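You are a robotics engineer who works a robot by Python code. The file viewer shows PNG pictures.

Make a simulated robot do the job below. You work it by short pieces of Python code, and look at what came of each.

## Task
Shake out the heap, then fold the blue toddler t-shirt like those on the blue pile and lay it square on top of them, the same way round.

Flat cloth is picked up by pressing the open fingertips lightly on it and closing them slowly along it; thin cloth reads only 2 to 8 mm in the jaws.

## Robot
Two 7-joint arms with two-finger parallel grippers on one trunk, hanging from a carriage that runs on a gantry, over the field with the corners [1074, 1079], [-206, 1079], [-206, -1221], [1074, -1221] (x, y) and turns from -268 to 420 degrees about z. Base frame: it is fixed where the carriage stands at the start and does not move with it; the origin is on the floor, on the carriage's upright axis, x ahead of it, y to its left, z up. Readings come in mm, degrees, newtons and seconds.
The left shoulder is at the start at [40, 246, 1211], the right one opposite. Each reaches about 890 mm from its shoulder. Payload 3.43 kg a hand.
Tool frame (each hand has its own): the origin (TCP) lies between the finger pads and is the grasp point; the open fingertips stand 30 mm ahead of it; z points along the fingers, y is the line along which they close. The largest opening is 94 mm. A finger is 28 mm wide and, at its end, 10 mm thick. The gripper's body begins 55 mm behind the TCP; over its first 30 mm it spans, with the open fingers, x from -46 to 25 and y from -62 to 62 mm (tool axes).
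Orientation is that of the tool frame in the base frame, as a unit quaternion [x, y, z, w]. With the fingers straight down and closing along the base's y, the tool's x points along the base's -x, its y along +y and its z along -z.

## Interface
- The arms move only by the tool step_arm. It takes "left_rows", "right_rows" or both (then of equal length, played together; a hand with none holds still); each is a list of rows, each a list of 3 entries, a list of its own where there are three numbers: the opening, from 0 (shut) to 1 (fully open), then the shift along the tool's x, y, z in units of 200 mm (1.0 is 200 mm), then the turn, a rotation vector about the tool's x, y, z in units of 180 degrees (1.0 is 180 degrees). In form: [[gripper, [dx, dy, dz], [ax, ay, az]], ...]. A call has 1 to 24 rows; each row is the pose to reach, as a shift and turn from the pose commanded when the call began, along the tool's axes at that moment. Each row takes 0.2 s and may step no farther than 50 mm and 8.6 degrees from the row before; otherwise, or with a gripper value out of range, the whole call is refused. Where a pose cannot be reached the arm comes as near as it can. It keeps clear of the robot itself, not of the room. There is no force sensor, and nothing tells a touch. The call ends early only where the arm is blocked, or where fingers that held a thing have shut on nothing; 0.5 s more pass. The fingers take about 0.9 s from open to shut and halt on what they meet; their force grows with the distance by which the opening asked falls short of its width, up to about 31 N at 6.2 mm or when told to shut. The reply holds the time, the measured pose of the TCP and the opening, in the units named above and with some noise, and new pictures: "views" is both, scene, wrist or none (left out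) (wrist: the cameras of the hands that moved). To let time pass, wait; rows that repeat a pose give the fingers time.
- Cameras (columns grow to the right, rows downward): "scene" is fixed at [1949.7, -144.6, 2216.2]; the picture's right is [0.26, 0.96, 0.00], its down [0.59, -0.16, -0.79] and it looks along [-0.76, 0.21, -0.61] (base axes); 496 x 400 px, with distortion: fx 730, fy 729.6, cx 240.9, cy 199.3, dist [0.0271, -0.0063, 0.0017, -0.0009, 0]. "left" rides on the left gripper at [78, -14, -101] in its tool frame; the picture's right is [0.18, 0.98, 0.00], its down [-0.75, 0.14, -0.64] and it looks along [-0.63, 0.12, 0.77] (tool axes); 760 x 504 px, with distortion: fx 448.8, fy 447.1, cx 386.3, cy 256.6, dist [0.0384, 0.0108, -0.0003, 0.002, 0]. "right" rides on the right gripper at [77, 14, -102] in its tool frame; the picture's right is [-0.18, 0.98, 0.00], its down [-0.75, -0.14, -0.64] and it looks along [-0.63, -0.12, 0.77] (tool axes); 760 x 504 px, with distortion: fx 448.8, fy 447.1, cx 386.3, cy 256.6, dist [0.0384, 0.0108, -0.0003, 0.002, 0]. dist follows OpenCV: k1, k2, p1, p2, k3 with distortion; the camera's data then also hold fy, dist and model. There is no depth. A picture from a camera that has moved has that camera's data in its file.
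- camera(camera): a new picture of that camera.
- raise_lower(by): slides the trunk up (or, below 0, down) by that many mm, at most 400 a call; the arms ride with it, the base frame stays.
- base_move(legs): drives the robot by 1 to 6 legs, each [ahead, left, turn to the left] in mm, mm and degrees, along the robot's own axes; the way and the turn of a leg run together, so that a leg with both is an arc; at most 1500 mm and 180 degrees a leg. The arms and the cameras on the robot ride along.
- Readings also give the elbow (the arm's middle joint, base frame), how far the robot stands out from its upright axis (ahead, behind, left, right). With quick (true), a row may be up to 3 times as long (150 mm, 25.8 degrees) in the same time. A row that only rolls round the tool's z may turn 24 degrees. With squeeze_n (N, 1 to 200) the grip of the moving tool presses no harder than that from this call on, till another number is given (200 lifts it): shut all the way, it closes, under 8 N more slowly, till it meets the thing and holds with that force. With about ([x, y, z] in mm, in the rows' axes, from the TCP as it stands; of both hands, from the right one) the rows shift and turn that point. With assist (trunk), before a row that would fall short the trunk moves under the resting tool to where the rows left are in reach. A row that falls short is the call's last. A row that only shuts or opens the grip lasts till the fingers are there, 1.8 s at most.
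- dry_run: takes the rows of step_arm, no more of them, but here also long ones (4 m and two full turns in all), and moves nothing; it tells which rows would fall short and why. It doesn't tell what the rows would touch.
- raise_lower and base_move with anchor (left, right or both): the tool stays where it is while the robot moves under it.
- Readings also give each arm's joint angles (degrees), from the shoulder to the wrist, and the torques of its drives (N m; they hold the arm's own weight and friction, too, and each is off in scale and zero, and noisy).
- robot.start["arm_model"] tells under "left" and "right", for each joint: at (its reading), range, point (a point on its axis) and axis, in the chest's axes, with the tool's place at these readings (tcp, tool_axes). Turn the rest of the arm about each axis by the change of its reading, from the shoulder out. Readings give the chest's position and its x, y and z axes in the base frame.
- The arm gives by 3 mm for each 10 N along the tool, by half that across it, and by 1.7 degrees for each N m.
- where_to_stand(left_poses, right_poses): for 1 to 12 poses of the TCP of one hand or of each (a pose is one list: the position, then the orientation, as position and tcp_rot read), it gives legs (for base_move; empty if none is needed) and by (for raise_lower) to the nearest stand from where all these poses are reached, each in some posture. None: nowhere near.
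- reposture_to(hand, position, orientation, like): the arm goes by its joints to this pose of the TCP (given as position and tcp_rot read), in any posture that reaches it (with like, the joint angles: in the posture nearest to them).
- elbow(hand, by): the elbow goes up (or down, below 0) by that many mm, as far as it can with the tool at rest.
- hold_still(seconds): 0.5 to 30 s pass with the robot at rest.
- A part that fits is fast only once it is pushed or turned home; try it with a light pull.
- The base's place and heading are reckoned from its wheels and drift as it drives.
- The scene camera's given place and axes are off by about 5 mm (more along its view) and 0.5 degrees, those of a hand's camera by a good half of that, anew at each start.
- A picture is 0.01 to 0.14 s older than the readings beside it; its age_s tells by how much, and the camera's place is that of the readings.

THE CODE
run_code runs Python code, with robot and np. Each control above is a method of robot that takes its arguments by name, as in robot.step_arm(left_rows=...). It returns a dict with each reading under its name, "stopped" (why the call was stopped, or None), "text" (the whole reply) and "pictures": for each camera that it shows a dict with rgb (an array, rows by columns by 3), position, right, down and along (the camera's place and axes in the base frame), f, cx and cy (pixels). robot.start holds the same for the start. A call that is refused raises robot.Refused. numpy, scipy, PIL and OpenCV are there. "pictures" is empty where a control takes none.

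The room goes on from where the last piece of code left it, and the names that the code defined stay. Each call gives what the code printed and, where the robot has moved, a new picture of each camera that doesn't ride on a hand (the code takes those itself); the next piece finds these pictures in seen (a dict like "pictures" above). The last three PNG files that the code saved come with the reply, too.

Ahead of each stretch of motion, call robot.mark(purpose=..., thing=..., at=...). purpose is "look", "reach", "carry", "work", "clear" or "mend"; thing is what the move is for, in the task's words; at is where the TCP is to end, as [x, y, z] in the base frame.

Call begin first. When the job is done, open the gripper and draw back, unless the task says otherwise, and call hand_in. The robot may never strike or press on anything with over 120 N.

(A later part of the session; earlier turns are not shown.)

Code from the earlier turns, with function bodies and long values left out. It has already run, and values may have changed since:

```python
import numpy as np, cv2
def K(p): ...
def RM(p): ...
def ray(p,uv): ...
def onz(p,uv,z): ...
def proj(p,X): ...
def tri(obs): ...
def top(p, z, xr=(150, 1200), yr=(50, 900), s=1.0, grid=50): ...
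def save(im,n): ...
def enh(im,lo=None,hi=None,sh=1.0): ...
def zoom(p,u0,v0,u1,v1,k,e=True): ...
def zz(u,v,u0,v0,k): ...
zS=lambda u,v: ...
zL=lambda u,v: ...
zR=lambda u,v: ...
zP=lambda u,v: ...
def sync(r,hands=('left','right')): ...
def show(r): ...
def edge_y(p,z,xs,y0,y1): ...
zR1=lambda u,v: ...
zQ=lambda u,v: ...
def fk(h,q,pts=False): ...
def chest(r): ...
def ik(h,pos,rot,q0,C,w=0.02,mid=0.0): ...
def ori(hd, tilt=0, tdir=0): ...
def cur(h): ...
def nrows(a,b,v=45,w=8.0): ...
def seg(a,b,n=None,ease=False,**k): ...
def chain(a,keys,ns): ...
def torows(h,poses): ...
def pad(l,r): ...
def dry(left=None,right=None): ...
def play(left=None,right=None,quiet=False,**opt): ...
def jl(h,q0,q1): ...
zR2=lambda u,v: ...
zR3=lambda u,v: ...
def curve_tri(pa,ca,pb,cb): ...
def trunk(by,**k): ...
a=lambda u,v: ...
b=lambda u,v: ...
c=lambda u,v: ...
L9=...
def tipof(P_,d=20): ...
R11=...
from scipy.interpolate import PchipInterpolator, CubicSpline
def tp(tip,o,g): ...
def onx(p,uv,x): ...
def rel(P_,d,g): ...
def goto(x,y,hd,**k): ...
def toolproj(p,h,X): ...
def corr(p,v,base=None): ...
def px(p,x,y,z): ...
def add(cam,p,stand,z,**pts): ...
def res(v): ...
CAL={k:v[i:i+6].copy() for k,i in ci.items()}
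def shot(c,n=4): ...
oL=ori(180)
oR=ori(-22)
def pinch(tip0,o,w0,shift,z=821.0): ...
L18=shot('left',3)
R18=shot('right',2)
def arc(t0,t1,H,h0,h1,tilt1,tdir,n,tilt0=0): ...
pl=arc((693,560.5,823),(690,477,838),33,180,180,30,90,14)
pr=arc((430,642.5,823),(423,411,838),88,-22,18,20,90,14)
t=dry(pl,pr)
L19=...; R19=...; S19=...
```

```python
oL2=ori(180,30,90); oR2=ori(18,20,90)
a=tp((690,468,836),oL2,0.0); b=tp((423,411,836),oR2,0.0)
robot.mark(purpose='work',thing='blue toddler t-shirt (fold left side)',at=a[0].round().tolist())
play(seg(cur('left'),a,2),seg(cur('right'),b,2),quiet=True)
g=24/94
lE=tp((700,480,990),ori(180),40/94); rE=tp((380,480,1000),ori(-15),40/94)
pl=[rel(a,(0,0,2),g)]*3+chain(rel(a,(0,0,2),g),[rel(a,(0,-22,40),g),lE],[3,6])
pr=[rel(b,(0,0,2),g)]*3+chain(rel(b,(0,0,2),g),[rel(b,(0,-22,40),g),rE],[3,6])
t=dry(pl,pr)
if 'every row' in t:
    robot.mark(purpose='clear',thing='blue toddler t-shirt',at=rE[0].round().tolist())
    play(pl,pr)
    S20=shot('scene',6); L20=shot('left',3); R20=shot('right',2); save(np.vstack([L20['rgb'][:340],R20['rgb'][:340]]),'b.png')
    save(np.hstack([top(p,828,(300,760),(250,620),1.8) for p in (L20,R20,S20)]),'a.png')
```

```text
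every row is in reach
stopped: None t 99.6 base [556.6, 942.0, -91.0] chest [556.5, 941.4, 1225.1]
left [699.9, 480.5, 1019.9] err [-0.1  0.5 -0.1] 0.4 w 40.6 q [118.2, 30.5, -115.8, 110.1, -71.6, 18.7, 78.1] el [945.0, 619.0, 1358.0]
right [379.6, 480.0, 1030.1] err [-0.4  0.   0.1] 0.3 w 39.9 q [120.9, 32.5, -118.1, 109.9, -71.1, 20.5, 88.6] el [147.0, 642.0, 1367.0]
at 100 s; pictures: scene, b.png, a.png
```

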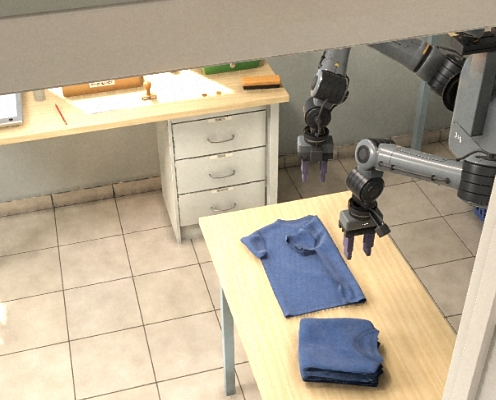

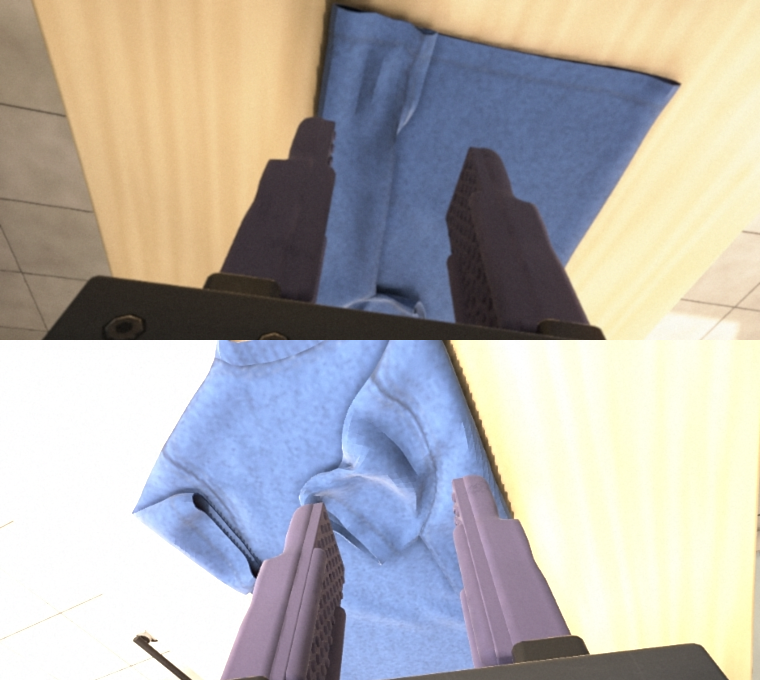

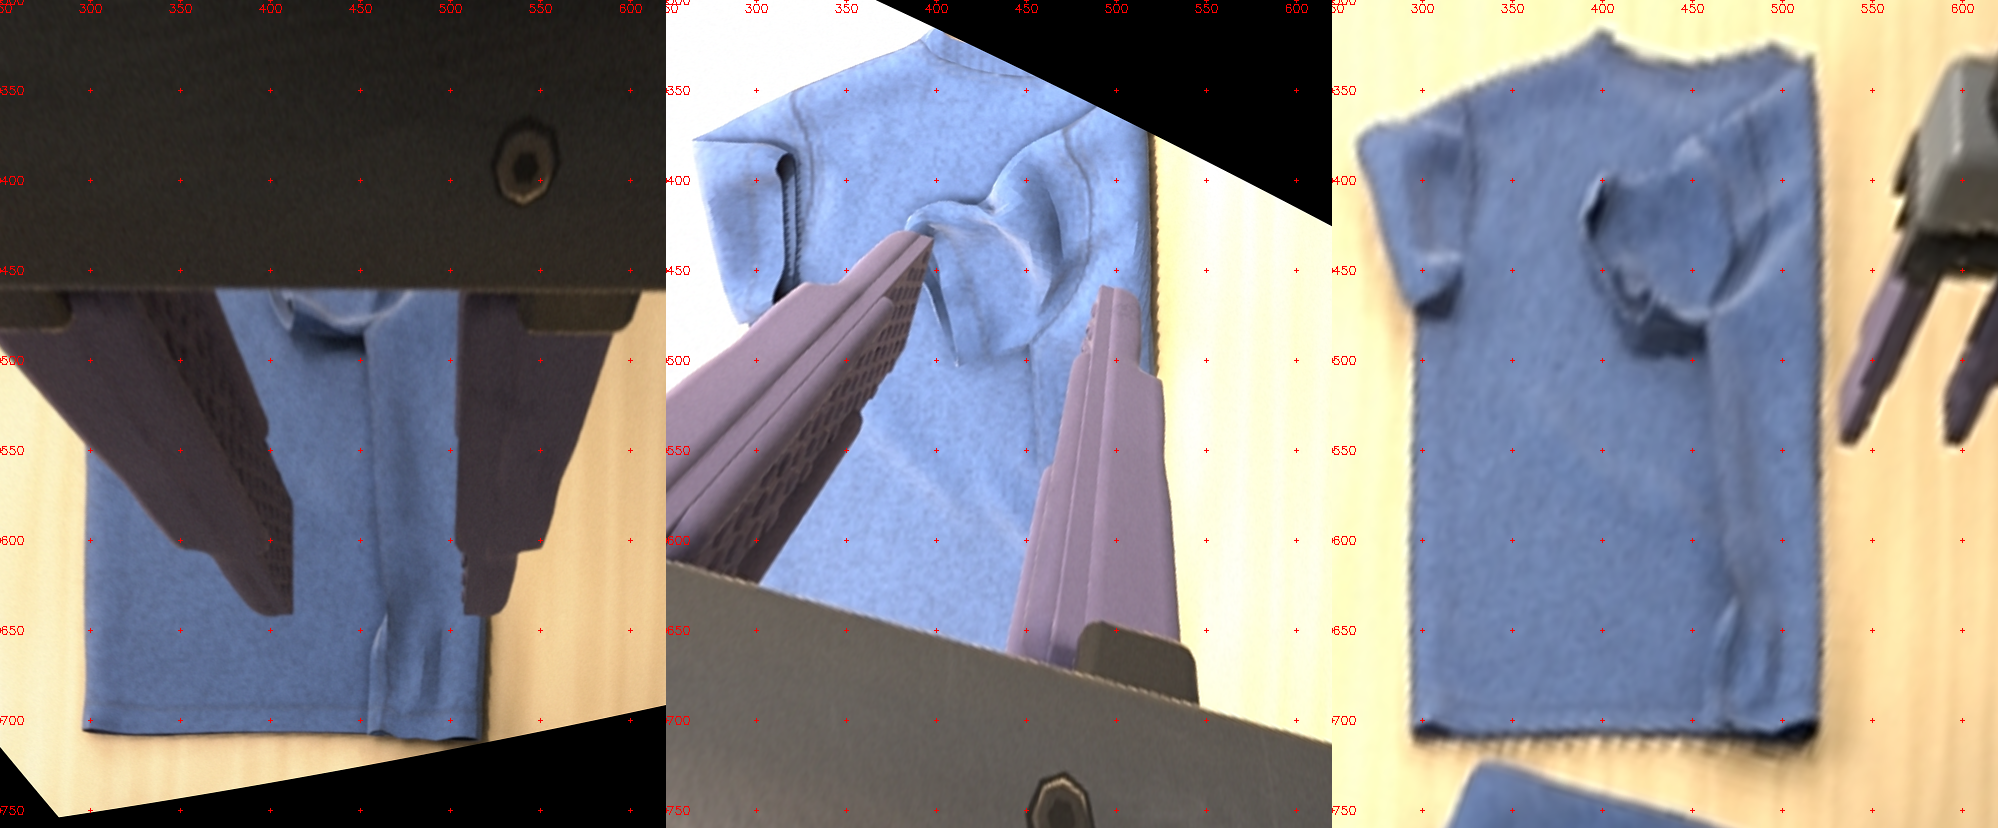

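```python
save(zoom(R20,120,0,520,280,4),'a.png'); save(zoom(shot('scene',12),232,205,342,275,12),'b.png'); save(zoom(L20,320,270,450,330,8),'c.png')
```

```text
at 100 s; pictures: a.png, b.png, c.png
```

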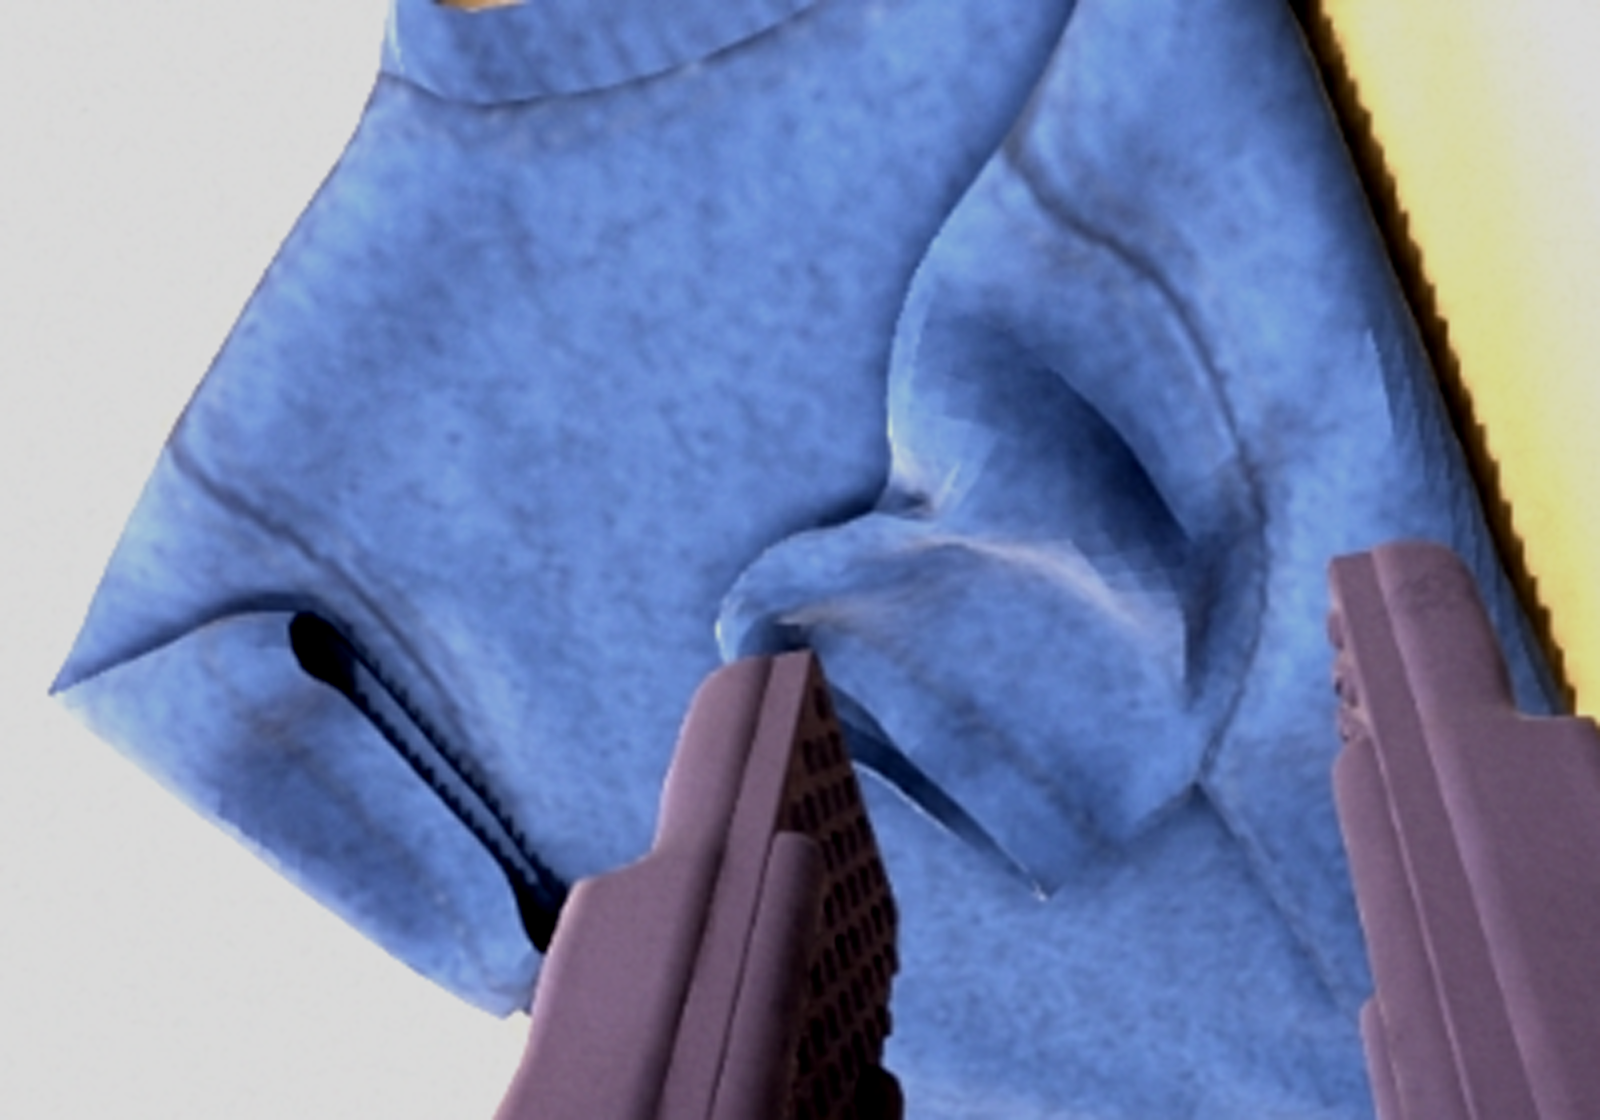

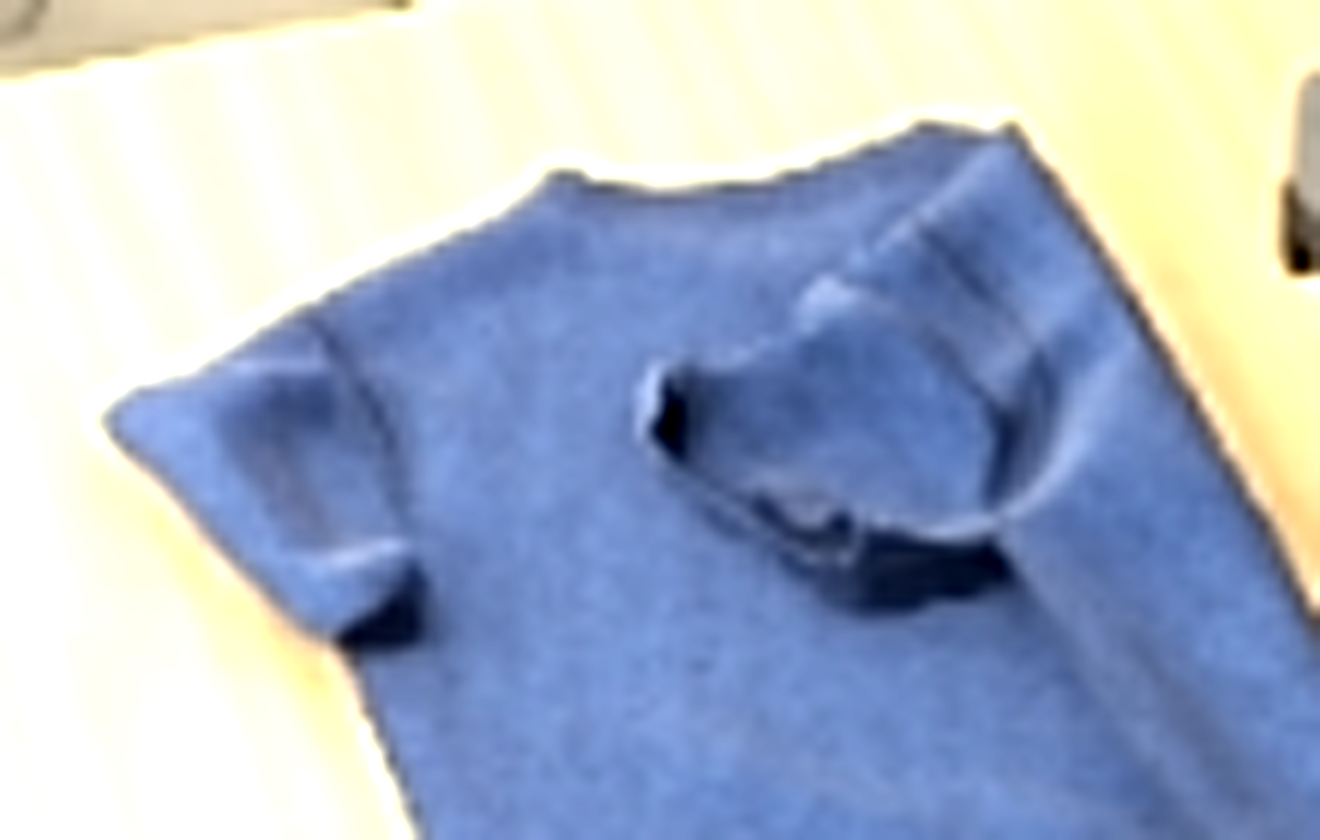

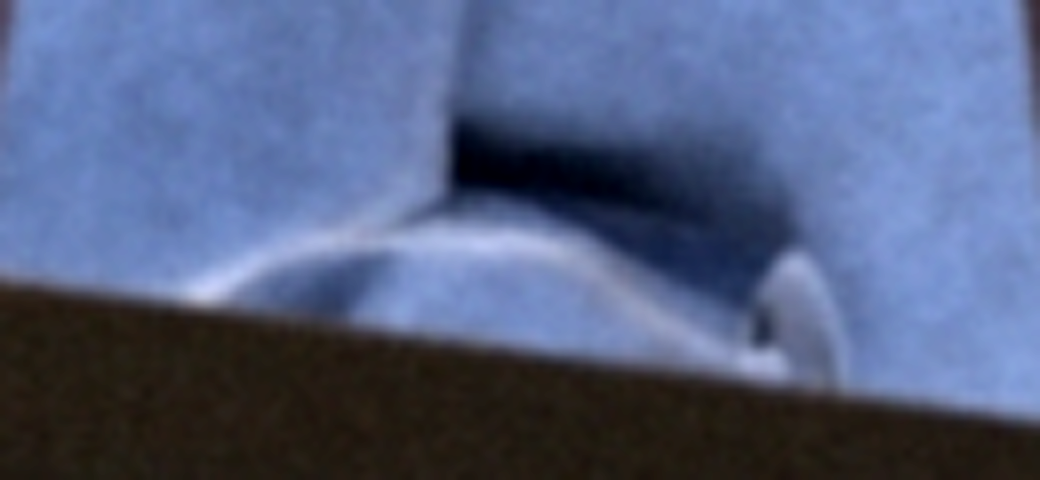

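```python
a=lambda u,v: zz(u,v,120,0,4)
print('top end',tri([(R20,a(300,612)),(R19,(20,46))]))
print('upper'); curve_tri(R20,[a(292,650),a(345,692),a(430,780),a(505,870),a(530,940)],R19,[(14,55),(17,88),(35,125),(60,180),(80,228),(97,275),(103,315)])
print('lower'); curve_tri(R20,[a(345,640),a(420,720),a(490,800),a(550,880)],R19,[(28,52),(50,95),(70,145),(95,205),(112,265),(122,300)])
save(zoom(R19,0,20,160,330,4),'a.png')
```

```text
top end (array([384.2, 319.6, 830.1]), [np.float64(0.06867152357903435), np.float64(0.06867152357909594)])
upper
[386.7 319.7 840.3] 0.0 24
[400.1 316.8 831.8] 0.0 74
[423.6 316.3 828.4] 0.1 133
[447.3 316.4 829.2] 0.0 188
[458.3 317.4 840.3] 0.0 235
lower
[393.5 320.  825.2] 0.0 27
[413.8 320.3 823.7] 0.1 87
[434.8 320.6 823.4] 0.1 128
[456.  319.6 823.6] 0.0 165
at 100 s; pictures: a.png
```

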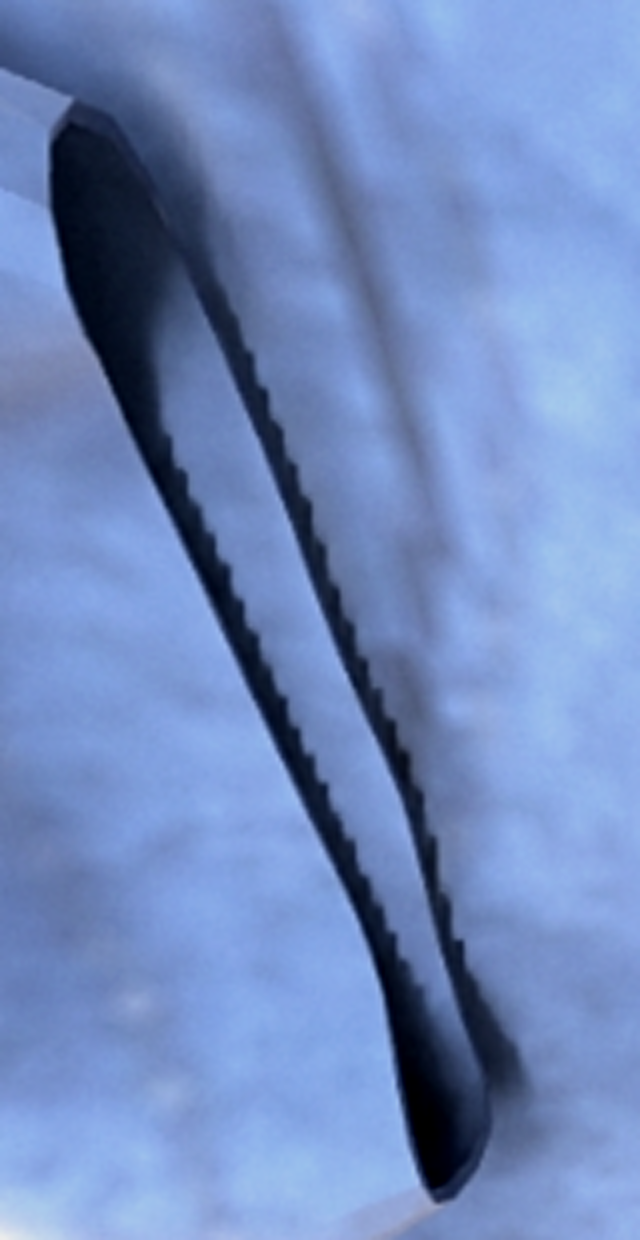

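```python
oL=ori(180); oR=ori(0,32,-90)
pl=chain(cur('left'),[tp((686,302,880),oL,40/94),tp((686,301.5,830),oL,40/94),tp((686,301.5,821),oL,40/94)],[7,2,1])
pr=chain(cur('right'),[tp((398,335,885),oR,30/94),tp((398,316,845),oR,30/94),tp((398,314,837.5),oR,30/94)],[7,2,1])
t=dry(pl,pr)
if 'every row' in t:
    robot.mark(purpose='reach',thing='blue toddler t-shirt (right side and sleeve)',at=pr[-1][0].round().tolist())
    play(pl,pr)
    L21=shot('left',3); R21=shot('right',2); save(np.vstack([L21['rgb'][:340],R21['rgb'][:340]]),'b.png'); save(zoom(R21,280,40,520,260,5),'a.png')
```

```text
every row is in reach
stopped: None t 102.1 base [556.6, 942.0, -91.0] chest [556.5, 941.2, 1224.8]
left [685.6, 301.5, 852.7] err [-0.4  0.   1.7] 0.1 w 40.9 q [91.2, 4.1, -126.0, 45.3, -63.7, 25.3, 47.7] el [796.0, 558.0, 1214.0]
right [398.1, 329.1, 863.8] err [ 0.1 -0.8  0.9] 0.1 w 29.7 q [96.2, 25.3, -123.4, 90.8, -44.7, -23.6, 62.1] el [184.0, 590.0, 1242.0]
at 102 s; pictures: scene, b.png, a.png
```

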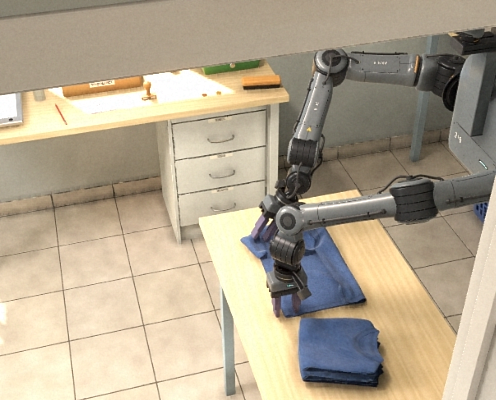

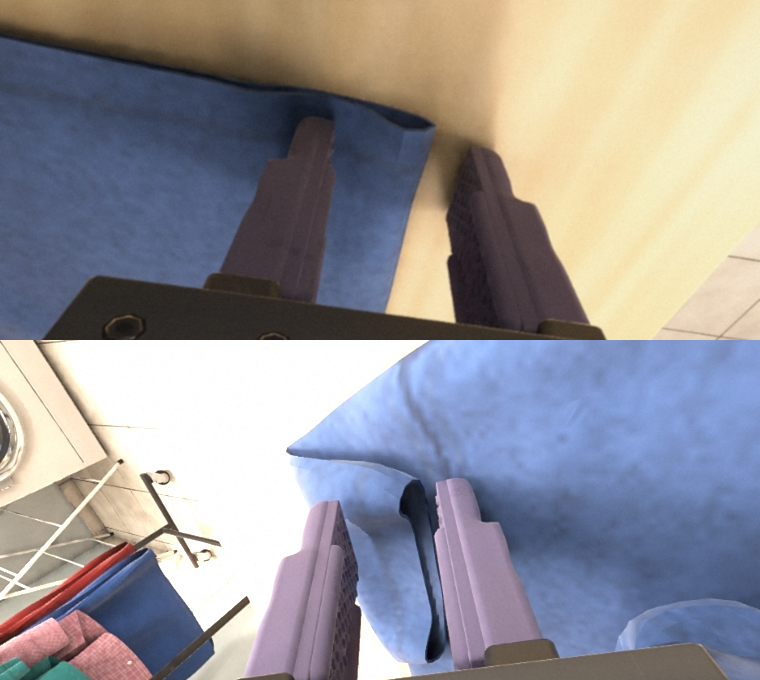

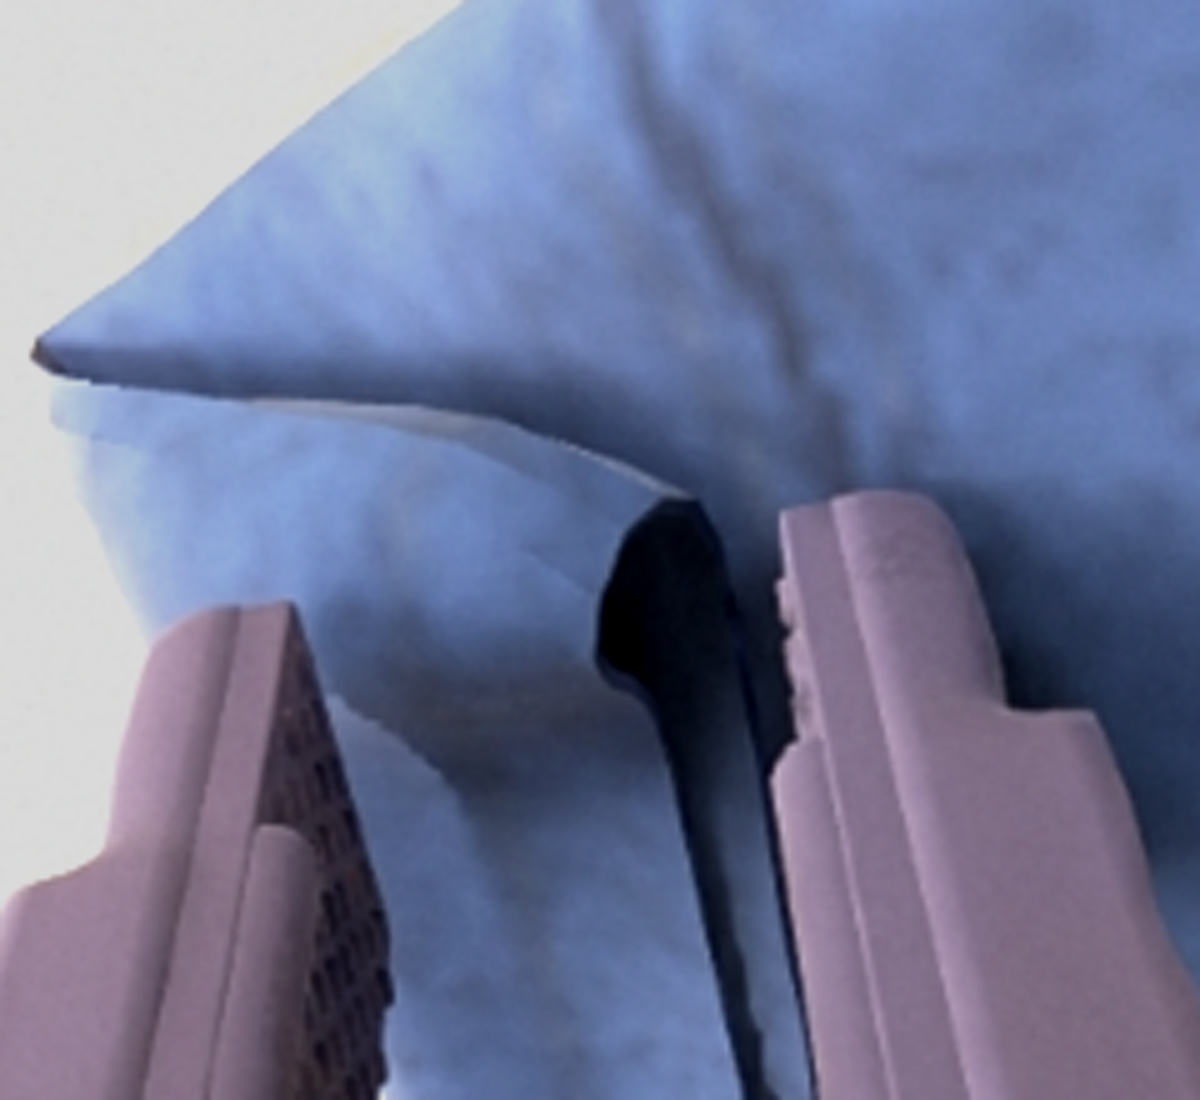

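```python
pl=pinch((686,301.5),oL,40,(0,14))
ws=[30,24,18,12,0,0,0,0]; fr=[0,.2,.4,.6,1,1,1,1]
pr=[tp(np.array([398,314,837.5])+f*np.array([0,-13,-8.5]),oR,w/94) for w,f in zip(ws,fr)]
r=play(pl,pr)
L21=shot('left',3); R21=shot('right',2); save(np.hstack([zoom(L21,280,40,520,260,4),zoom(R21,280,40,520,260,4)]),'a.png')
```

```text
stopped: None t 103.8 base [556.6, 942.0, -91.0] chest [556.5, 941.0, 1224.6]
left [685.3, 314.0, 852.9] err [-0.7 -1.5  1.9] 0.3 w 3.1 q [92.1, 7.4, -123.5, 52.1, -63.7, 21.3, 50.0] el [814.0, 558.0, 1220.0]
right [398.2, 316.5, 855.1] err [ 0.2 -0.4  0.7] 0.2 w 1.8 q [94.7, 24.1, -123.4, 87.2, -43.3, -22.5, 60.3] el [190.0, 587.0, 1234.0]
at 104 s; pictures: scene, a.png
```

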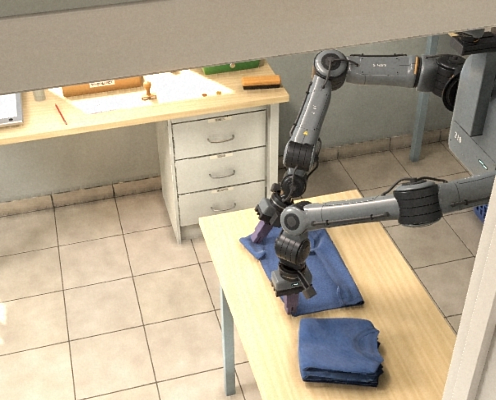

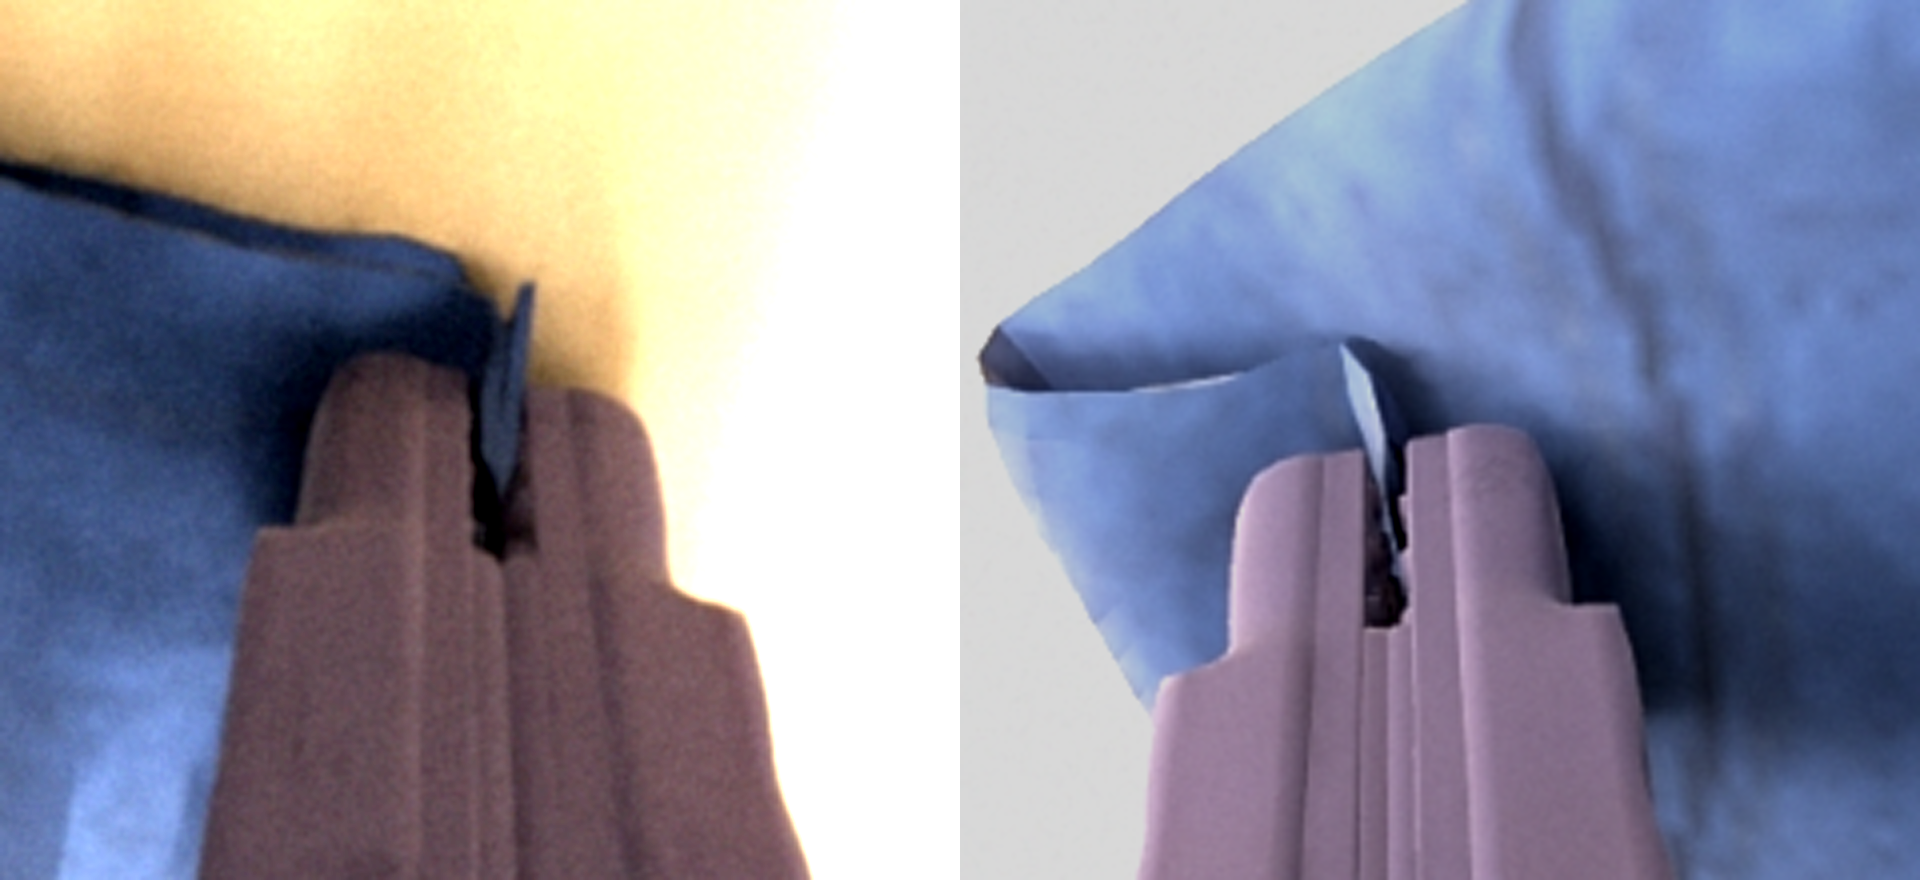

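```python
pl=arc((686,315.5,823),(688,409,836),36,180,180,30,-90,14)
key=np.array([[0,398,301,829],[2,398,308,853],[4,399,325,888],[7,401,372,928],[10,404,438,912],[12,406,474,878],[14,407,490,850]],float)
f=CubicSpline(key[:,0],key[:,1:]); pr=[tp(f(i),ori(-20*i/14,32+3*i/14,-90),0.0) for i in range(1,15)]
t=dry(pl,pr)
if 'every row' in t:
    robot.mark(purpose='work',thing='blue toddler t-shirt (fold right side)',at=pr[-1][0].round().tolist())
    play(pl,pr)
    S22=shot('scene',6); L22=shot('left',3); R22=shot('right',2); save(np.vstack([L22['rgb'][:340],R22['rgb'][:340]]),'b.png')
    save(np.hstack([top(p,828,(300,760),(250,620),1.8) for p in (L22,R22,S22)]),'a.png')
```

```text
every row is in reach
stopped: None t 107.1 base [556.6, 942.0, -91.0] chest [556.5, 941.3, 1224.6]
left [688.1, 424.2, 862.6] err [0.1 0.2 0.6] 0.4 w 2.8 q [97.1, 28.4, -122.5, 109.3, -53.9, -32.4, 77.0] el [935.0, 585.0, 1246.0]
right [406.7, 507.2, 875.0] err [-0.3 -0.   0.4] 0.3 w 1.8 q [96.2, 30.6, -122.4, 126.0, -62.8, -47.0, 109.9] el [155.0, 602.0, 1241.0]
at 108 s; pictures: scene, b.png, a.png
```

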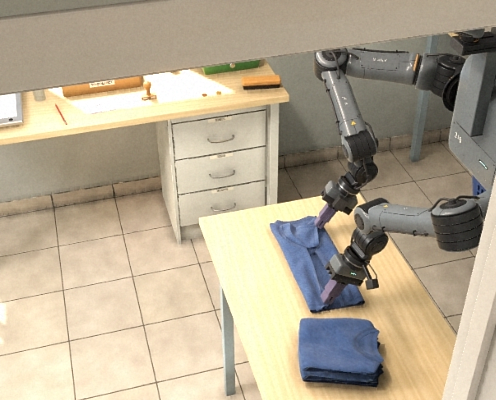

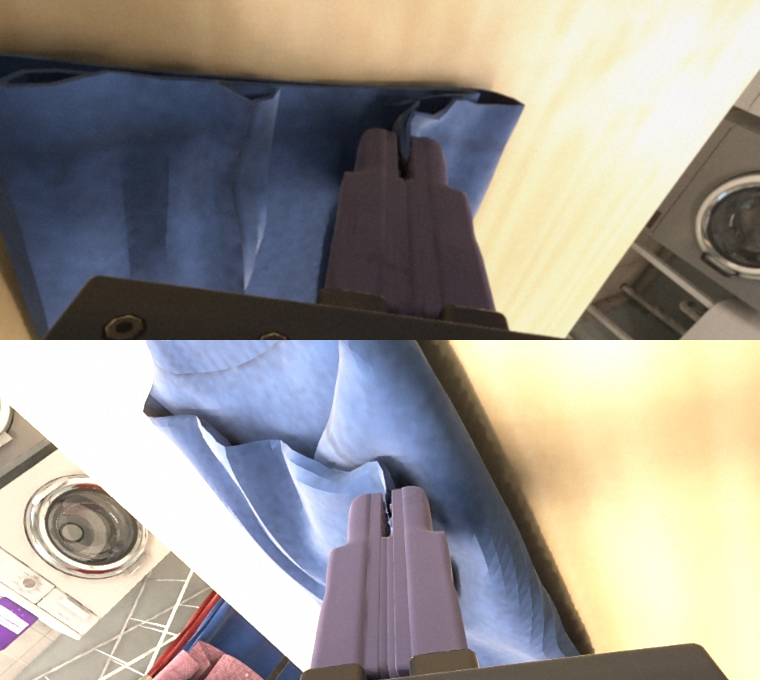

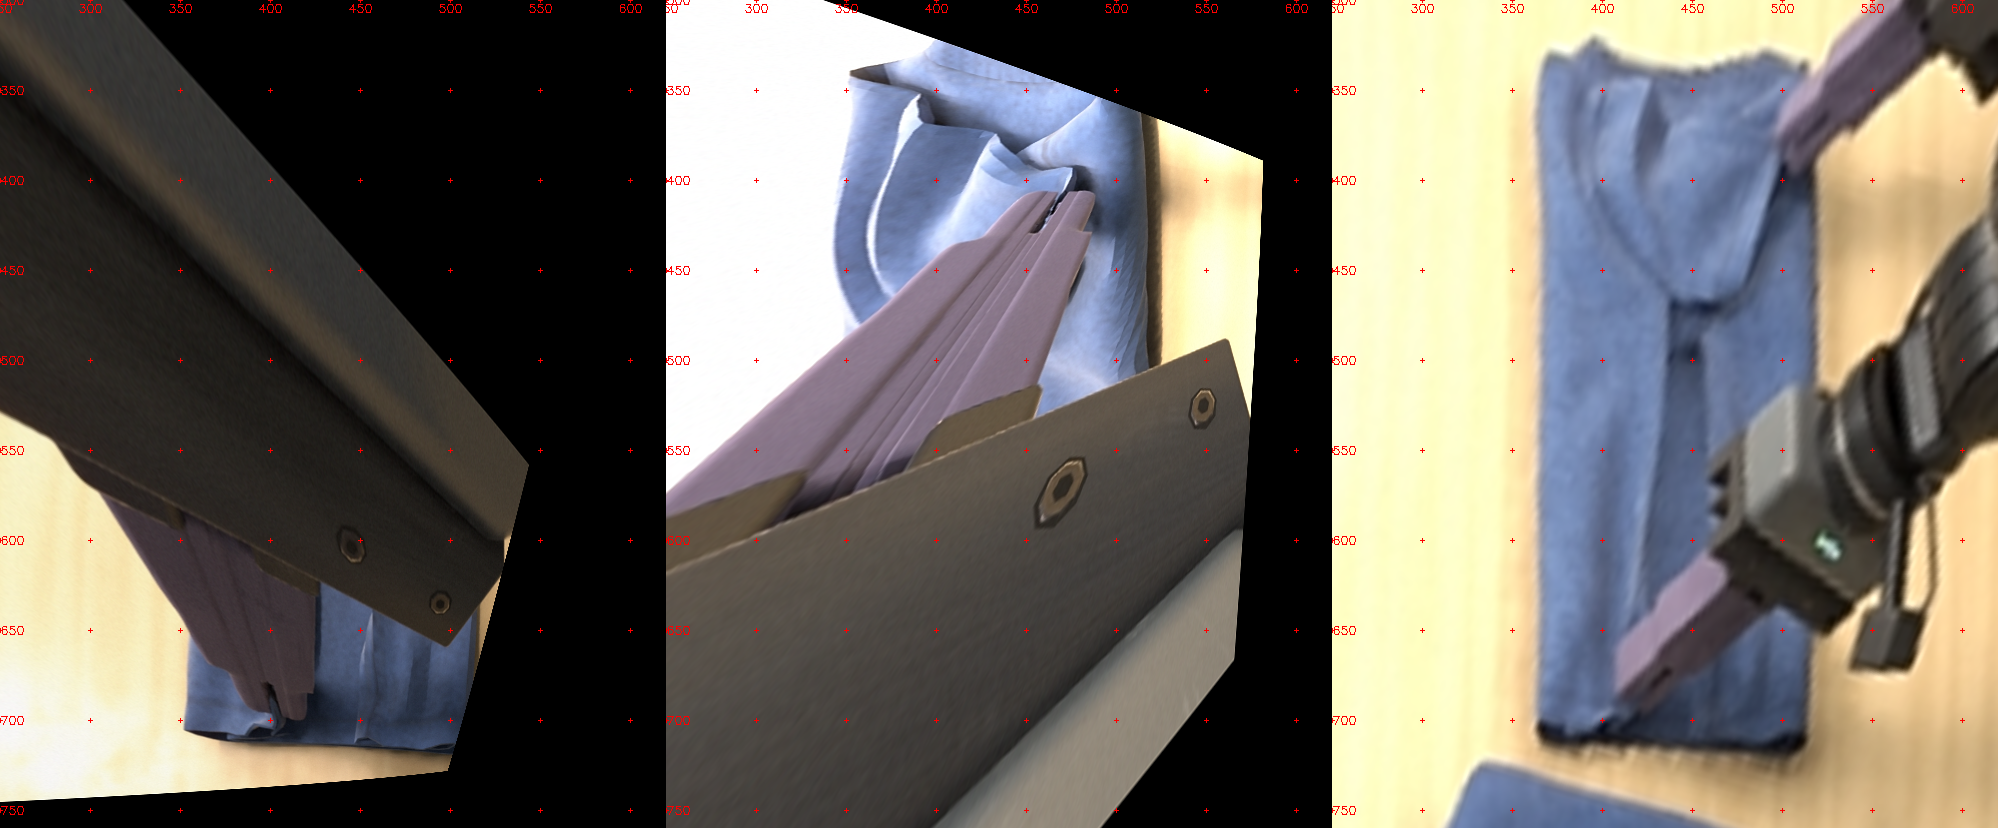

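```python
a=tp((688,407,834),ori(180,30,-90),0.0); b=tp((408,485,842),ori(-20,35,-90),0.0)
play(seg(cur('left'),a,2),seg(cur('right'),b,2),quiet=True)
g=22/94
lE=tp((715,520,1010),ori(180),40/94); rE=tp((350,500,1010),ori(-5),40/94)
pl=[rel(a,(0,0,2),g)]*3+chain(rel(a,(0,0,2),g),[rel(a,(0,24,40),g),lE],[3,5])
pr=[rel(b,(0,0,2),g)]*3+chain(rel(b,(0,0,2),g),[rel(b,(0,24,40),g),rE],[3,5])
t=dry(pl,pr)
if 'every row' in t:
    robot.mark(purpose='clear',thing='blue toddler t-shirt',at=rE[0].round().tolist())
    play(pl,pr)
    S23=shot('scene',10); L23=shot('left',3); R23=shot('right',2); save(np.vstack([L23['rgb'][:340],R23['rgb'][:340]]),'b.png')
    save(np.hstack([top(p,830,(300,760),(300,580),2.2) for p in (L23,R23,S23)]),'a.png'); save(zoom(S23,255,205,385,325,9),'c.png')
```

```text
every row is in reach
stopped: None t 113.5 base [556.6, 942.0, -91.0] chest [556.5, 941.4, 1224.8]
left [715.2, 520.3, 1040.2] err [0.2 0.3 0.2] 0.2 w 39.9 q [123.4, 35.1, -115.9, 119.5, -71.9, 20.8, 82.3] el [970.0, 643.0, 1375.0]
right [349.7, 500.5, 1040.1] err [-0.3  0.5  0.1] 0.2 w 39.5 q [123.2, 38.5, -118.0, 115.0, -73.5, 20.6, 77.2] el [117.0, 664.0, 1367.0]
at 113 s; pictures: scene, b.png, a.png, c.png
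```

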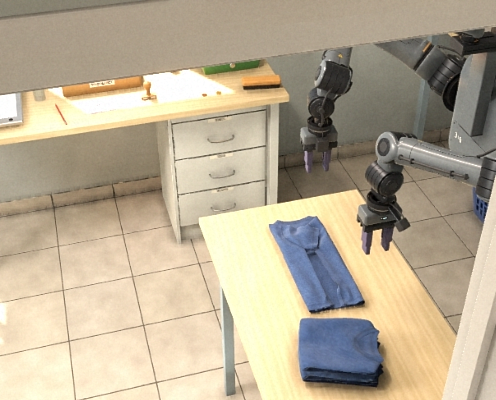

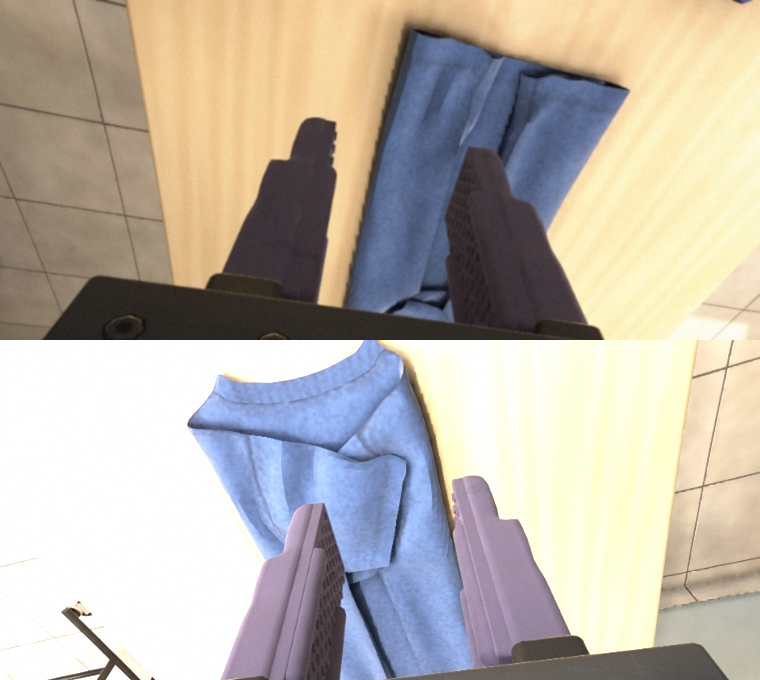

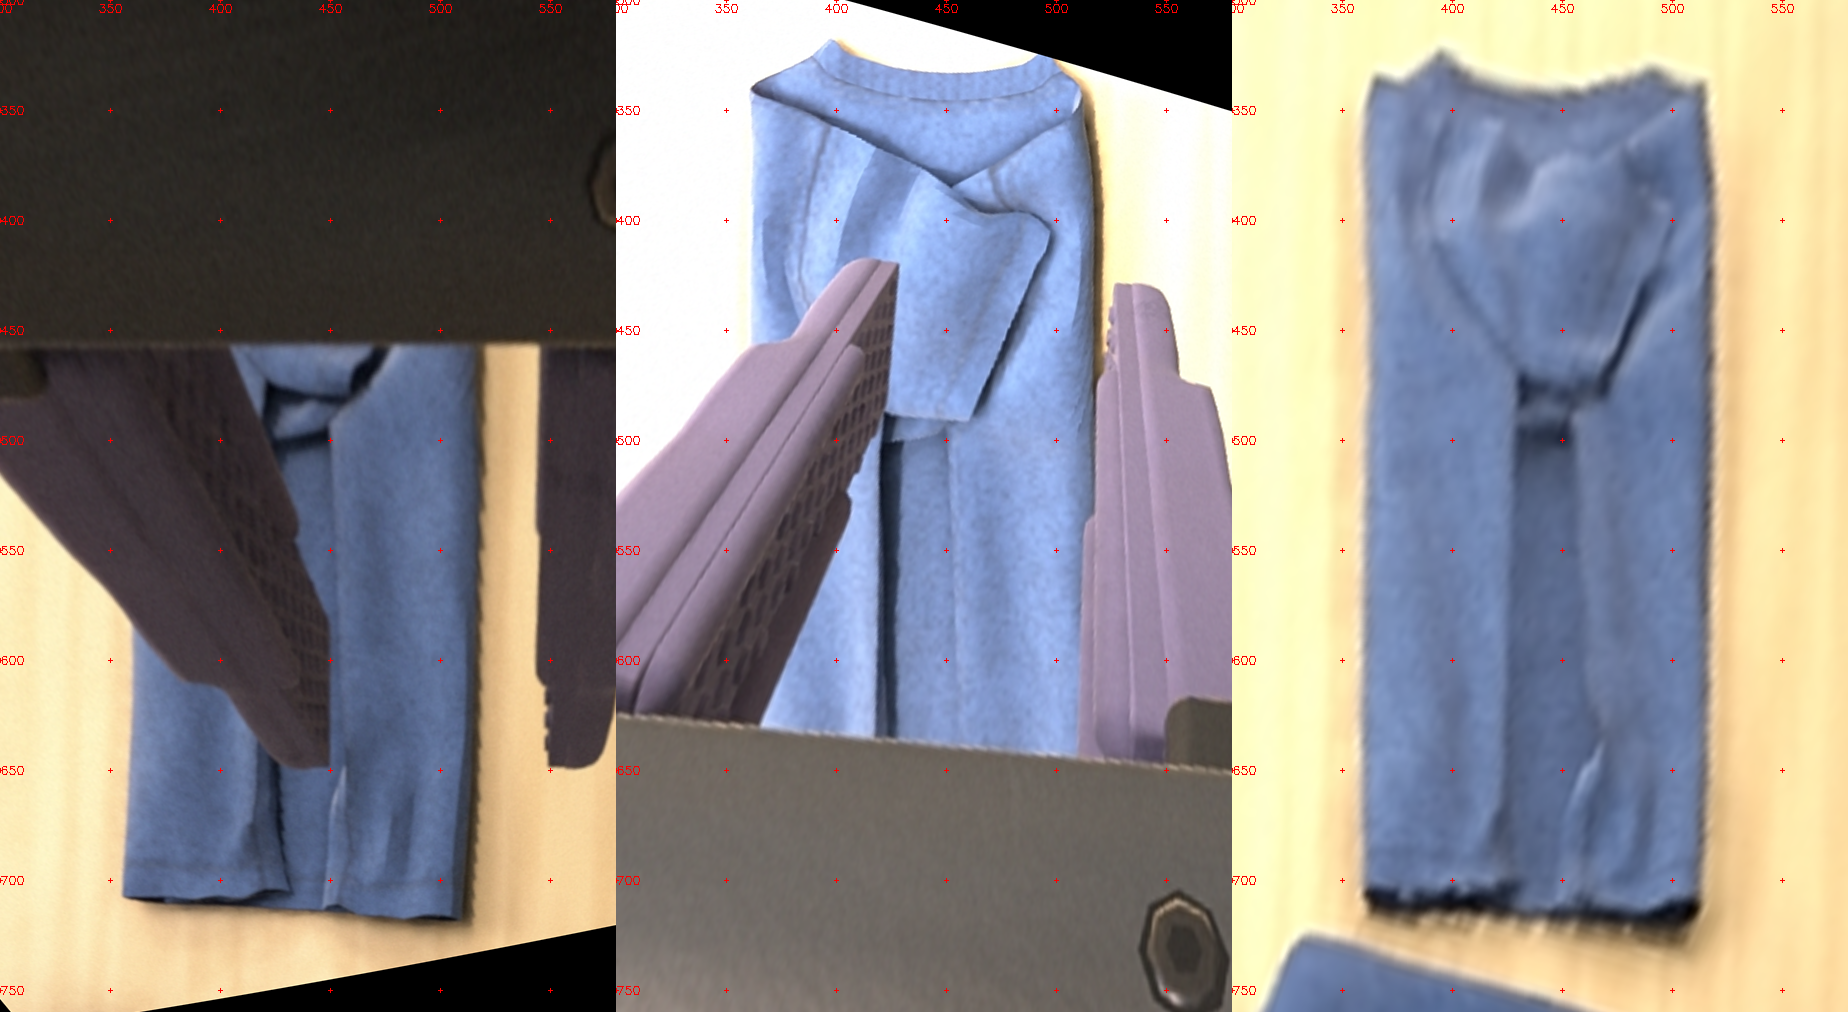

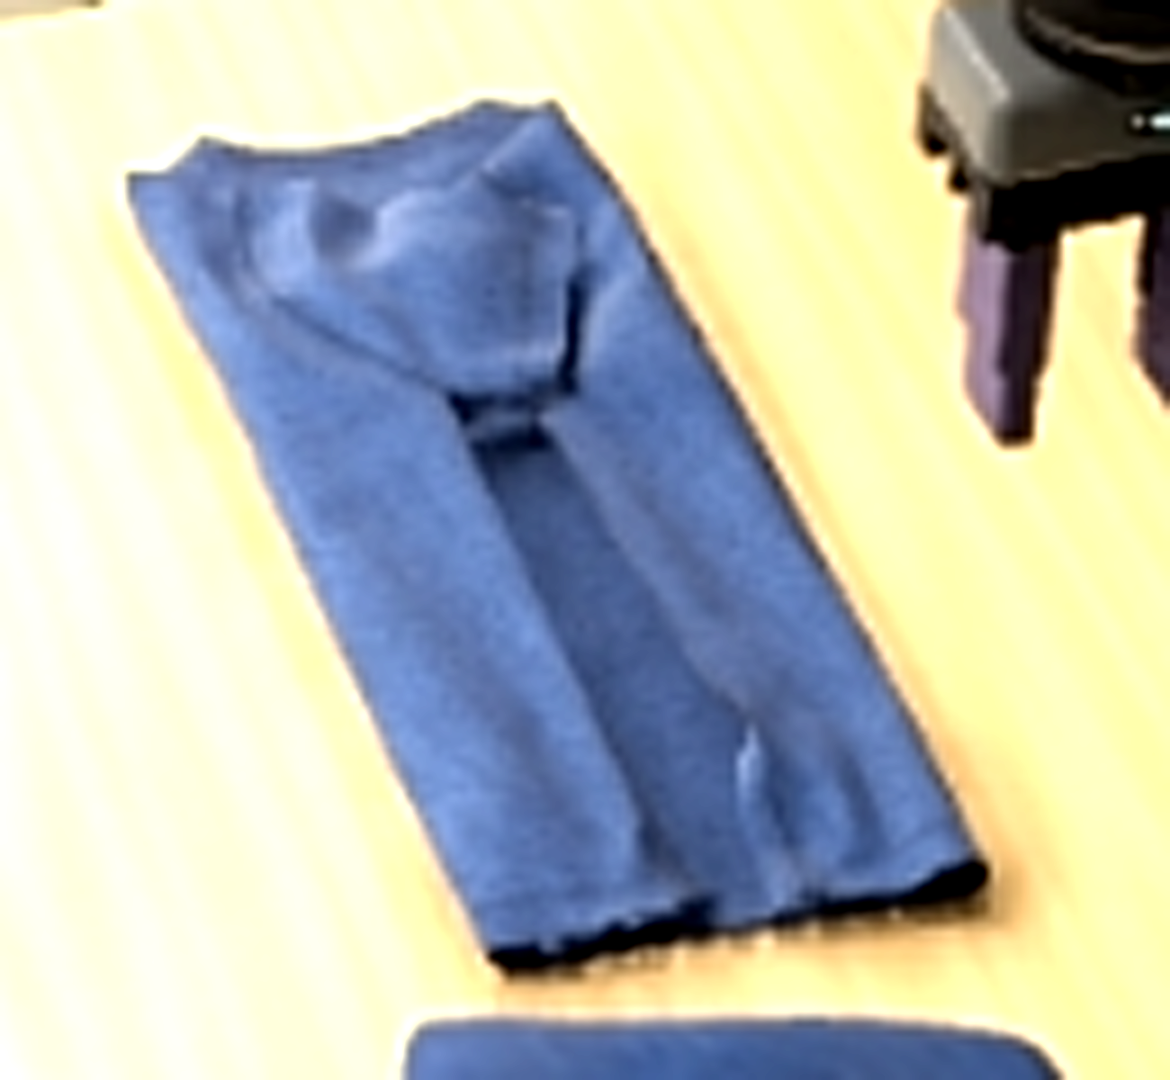

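```python
for ahead in (600,400,260):
  for sep,tl in ((122,0),(122,4),(122,8),(122,12)):
    y=941-ahead
    a=tp((556+sep/2,y,824),ori(180,tl,180),0.43); b=tp((556-sep/2,y,824),ori(0,tl,0),0.43)
    n=8; t=robot.dry_run(left_rows=torows('left',seg(cur('left'),a,n)),right_rows=torows('right',seg(cur('right'),b,n)))['text']
    print(ahead,sep,tl,t[:150])
cL9=corr(L9,CAL['left']); cR11=corr(R11,CAL['right'])
print('table far corners',onz(cR11,[(92,278)],820),onz(cL9,[(160,200),(250,273)],820))
print('wall foot',onz(cR11,[(215,265),(245,325)],0))
```

```text
600 122 0 every row is in reach
600 122 4 every row is in reach
600 122 8 every row is in reach
600 122 12 every row is in reach
400 122 0 every row is in reach
400 122 4 every row is in reach
400 122 8 every row is in reach
400 122 12 every row is in reach
260 122 0 every row is in reach
260 122 4 every row is in reach
260 122 8 every row is in reach
260 122 12 every row is in reach
table far corners [[1132.7  686.1  820. ]] [[ 978.6  170.3  820. ]
 [1131.   328.4  820. ]]
wall foot [[1451.2 1320.9    0. ]
 [1477.2 1700.9   -0. ]]
at 113 s; pictures: scene
```

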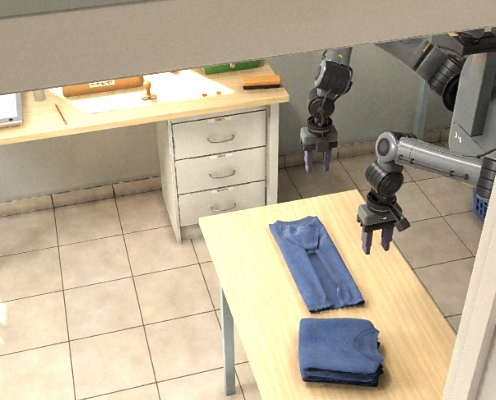

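```python
for sep in (105,90,70):
    a=tp((556+sep/2,500,824),ori(180),0.43); b=tp((556-sep/2,500,824),ori(0),0.43)
    print(sep,robot.dry_run(left_rows=torows('left',seg(cur('left'),a,8)),right_rows=torows('right',seg(cur('right'),b,8)))['text'][:120])
robot.mark(purpose='reach',thing='blue toddler t-shirt (hem)',at=[535,230,1040])
r=goto(105,436,0); C=chest(r)
S24=shot('scene',6); L24=shot('left',3); R24=shot('right',2)
save(np.hstack([top(p,828,(300,760),(300,580),2.2) for p in (L24,R24,S24)]),'a.png')
```

```text
105 every row is in reach
90 every row is in reach
70 left hand would fall short: row 8 (row 8: the arm would meet the other arm; short by 13.0 mm and 0.0 degrees; another po
leg [  48.3 -752.8   90.9]
stopped: None t 117.9 base [101.6, 431.7, 0.1] chest [103.2, 435.0, 1224.8]
left [521.8, 600.5, 1040.2] err [0. 0. 0.] 0.0 w 39.9 q [123.4, 35.1, -115.9, 119.5, -71.9, 20.7, 82.3] el [395.0, 853.0, 1375.0]
right [548.1, 235.6, 1040.2] err [0. 0. 0.] 0.0 w 39.5 q [123.2, 38.4, -118.0, 114.9, -73.5, 20.5, 77.2] el [388.0, -0.0, 1367.0]
[[1.0, 0.0007, 0.0001], [-0.0007, 1.0, -0.0001], [-0.0001, 0.0001, 1.0]]
at 118 s; pictures: scene, a.png
```

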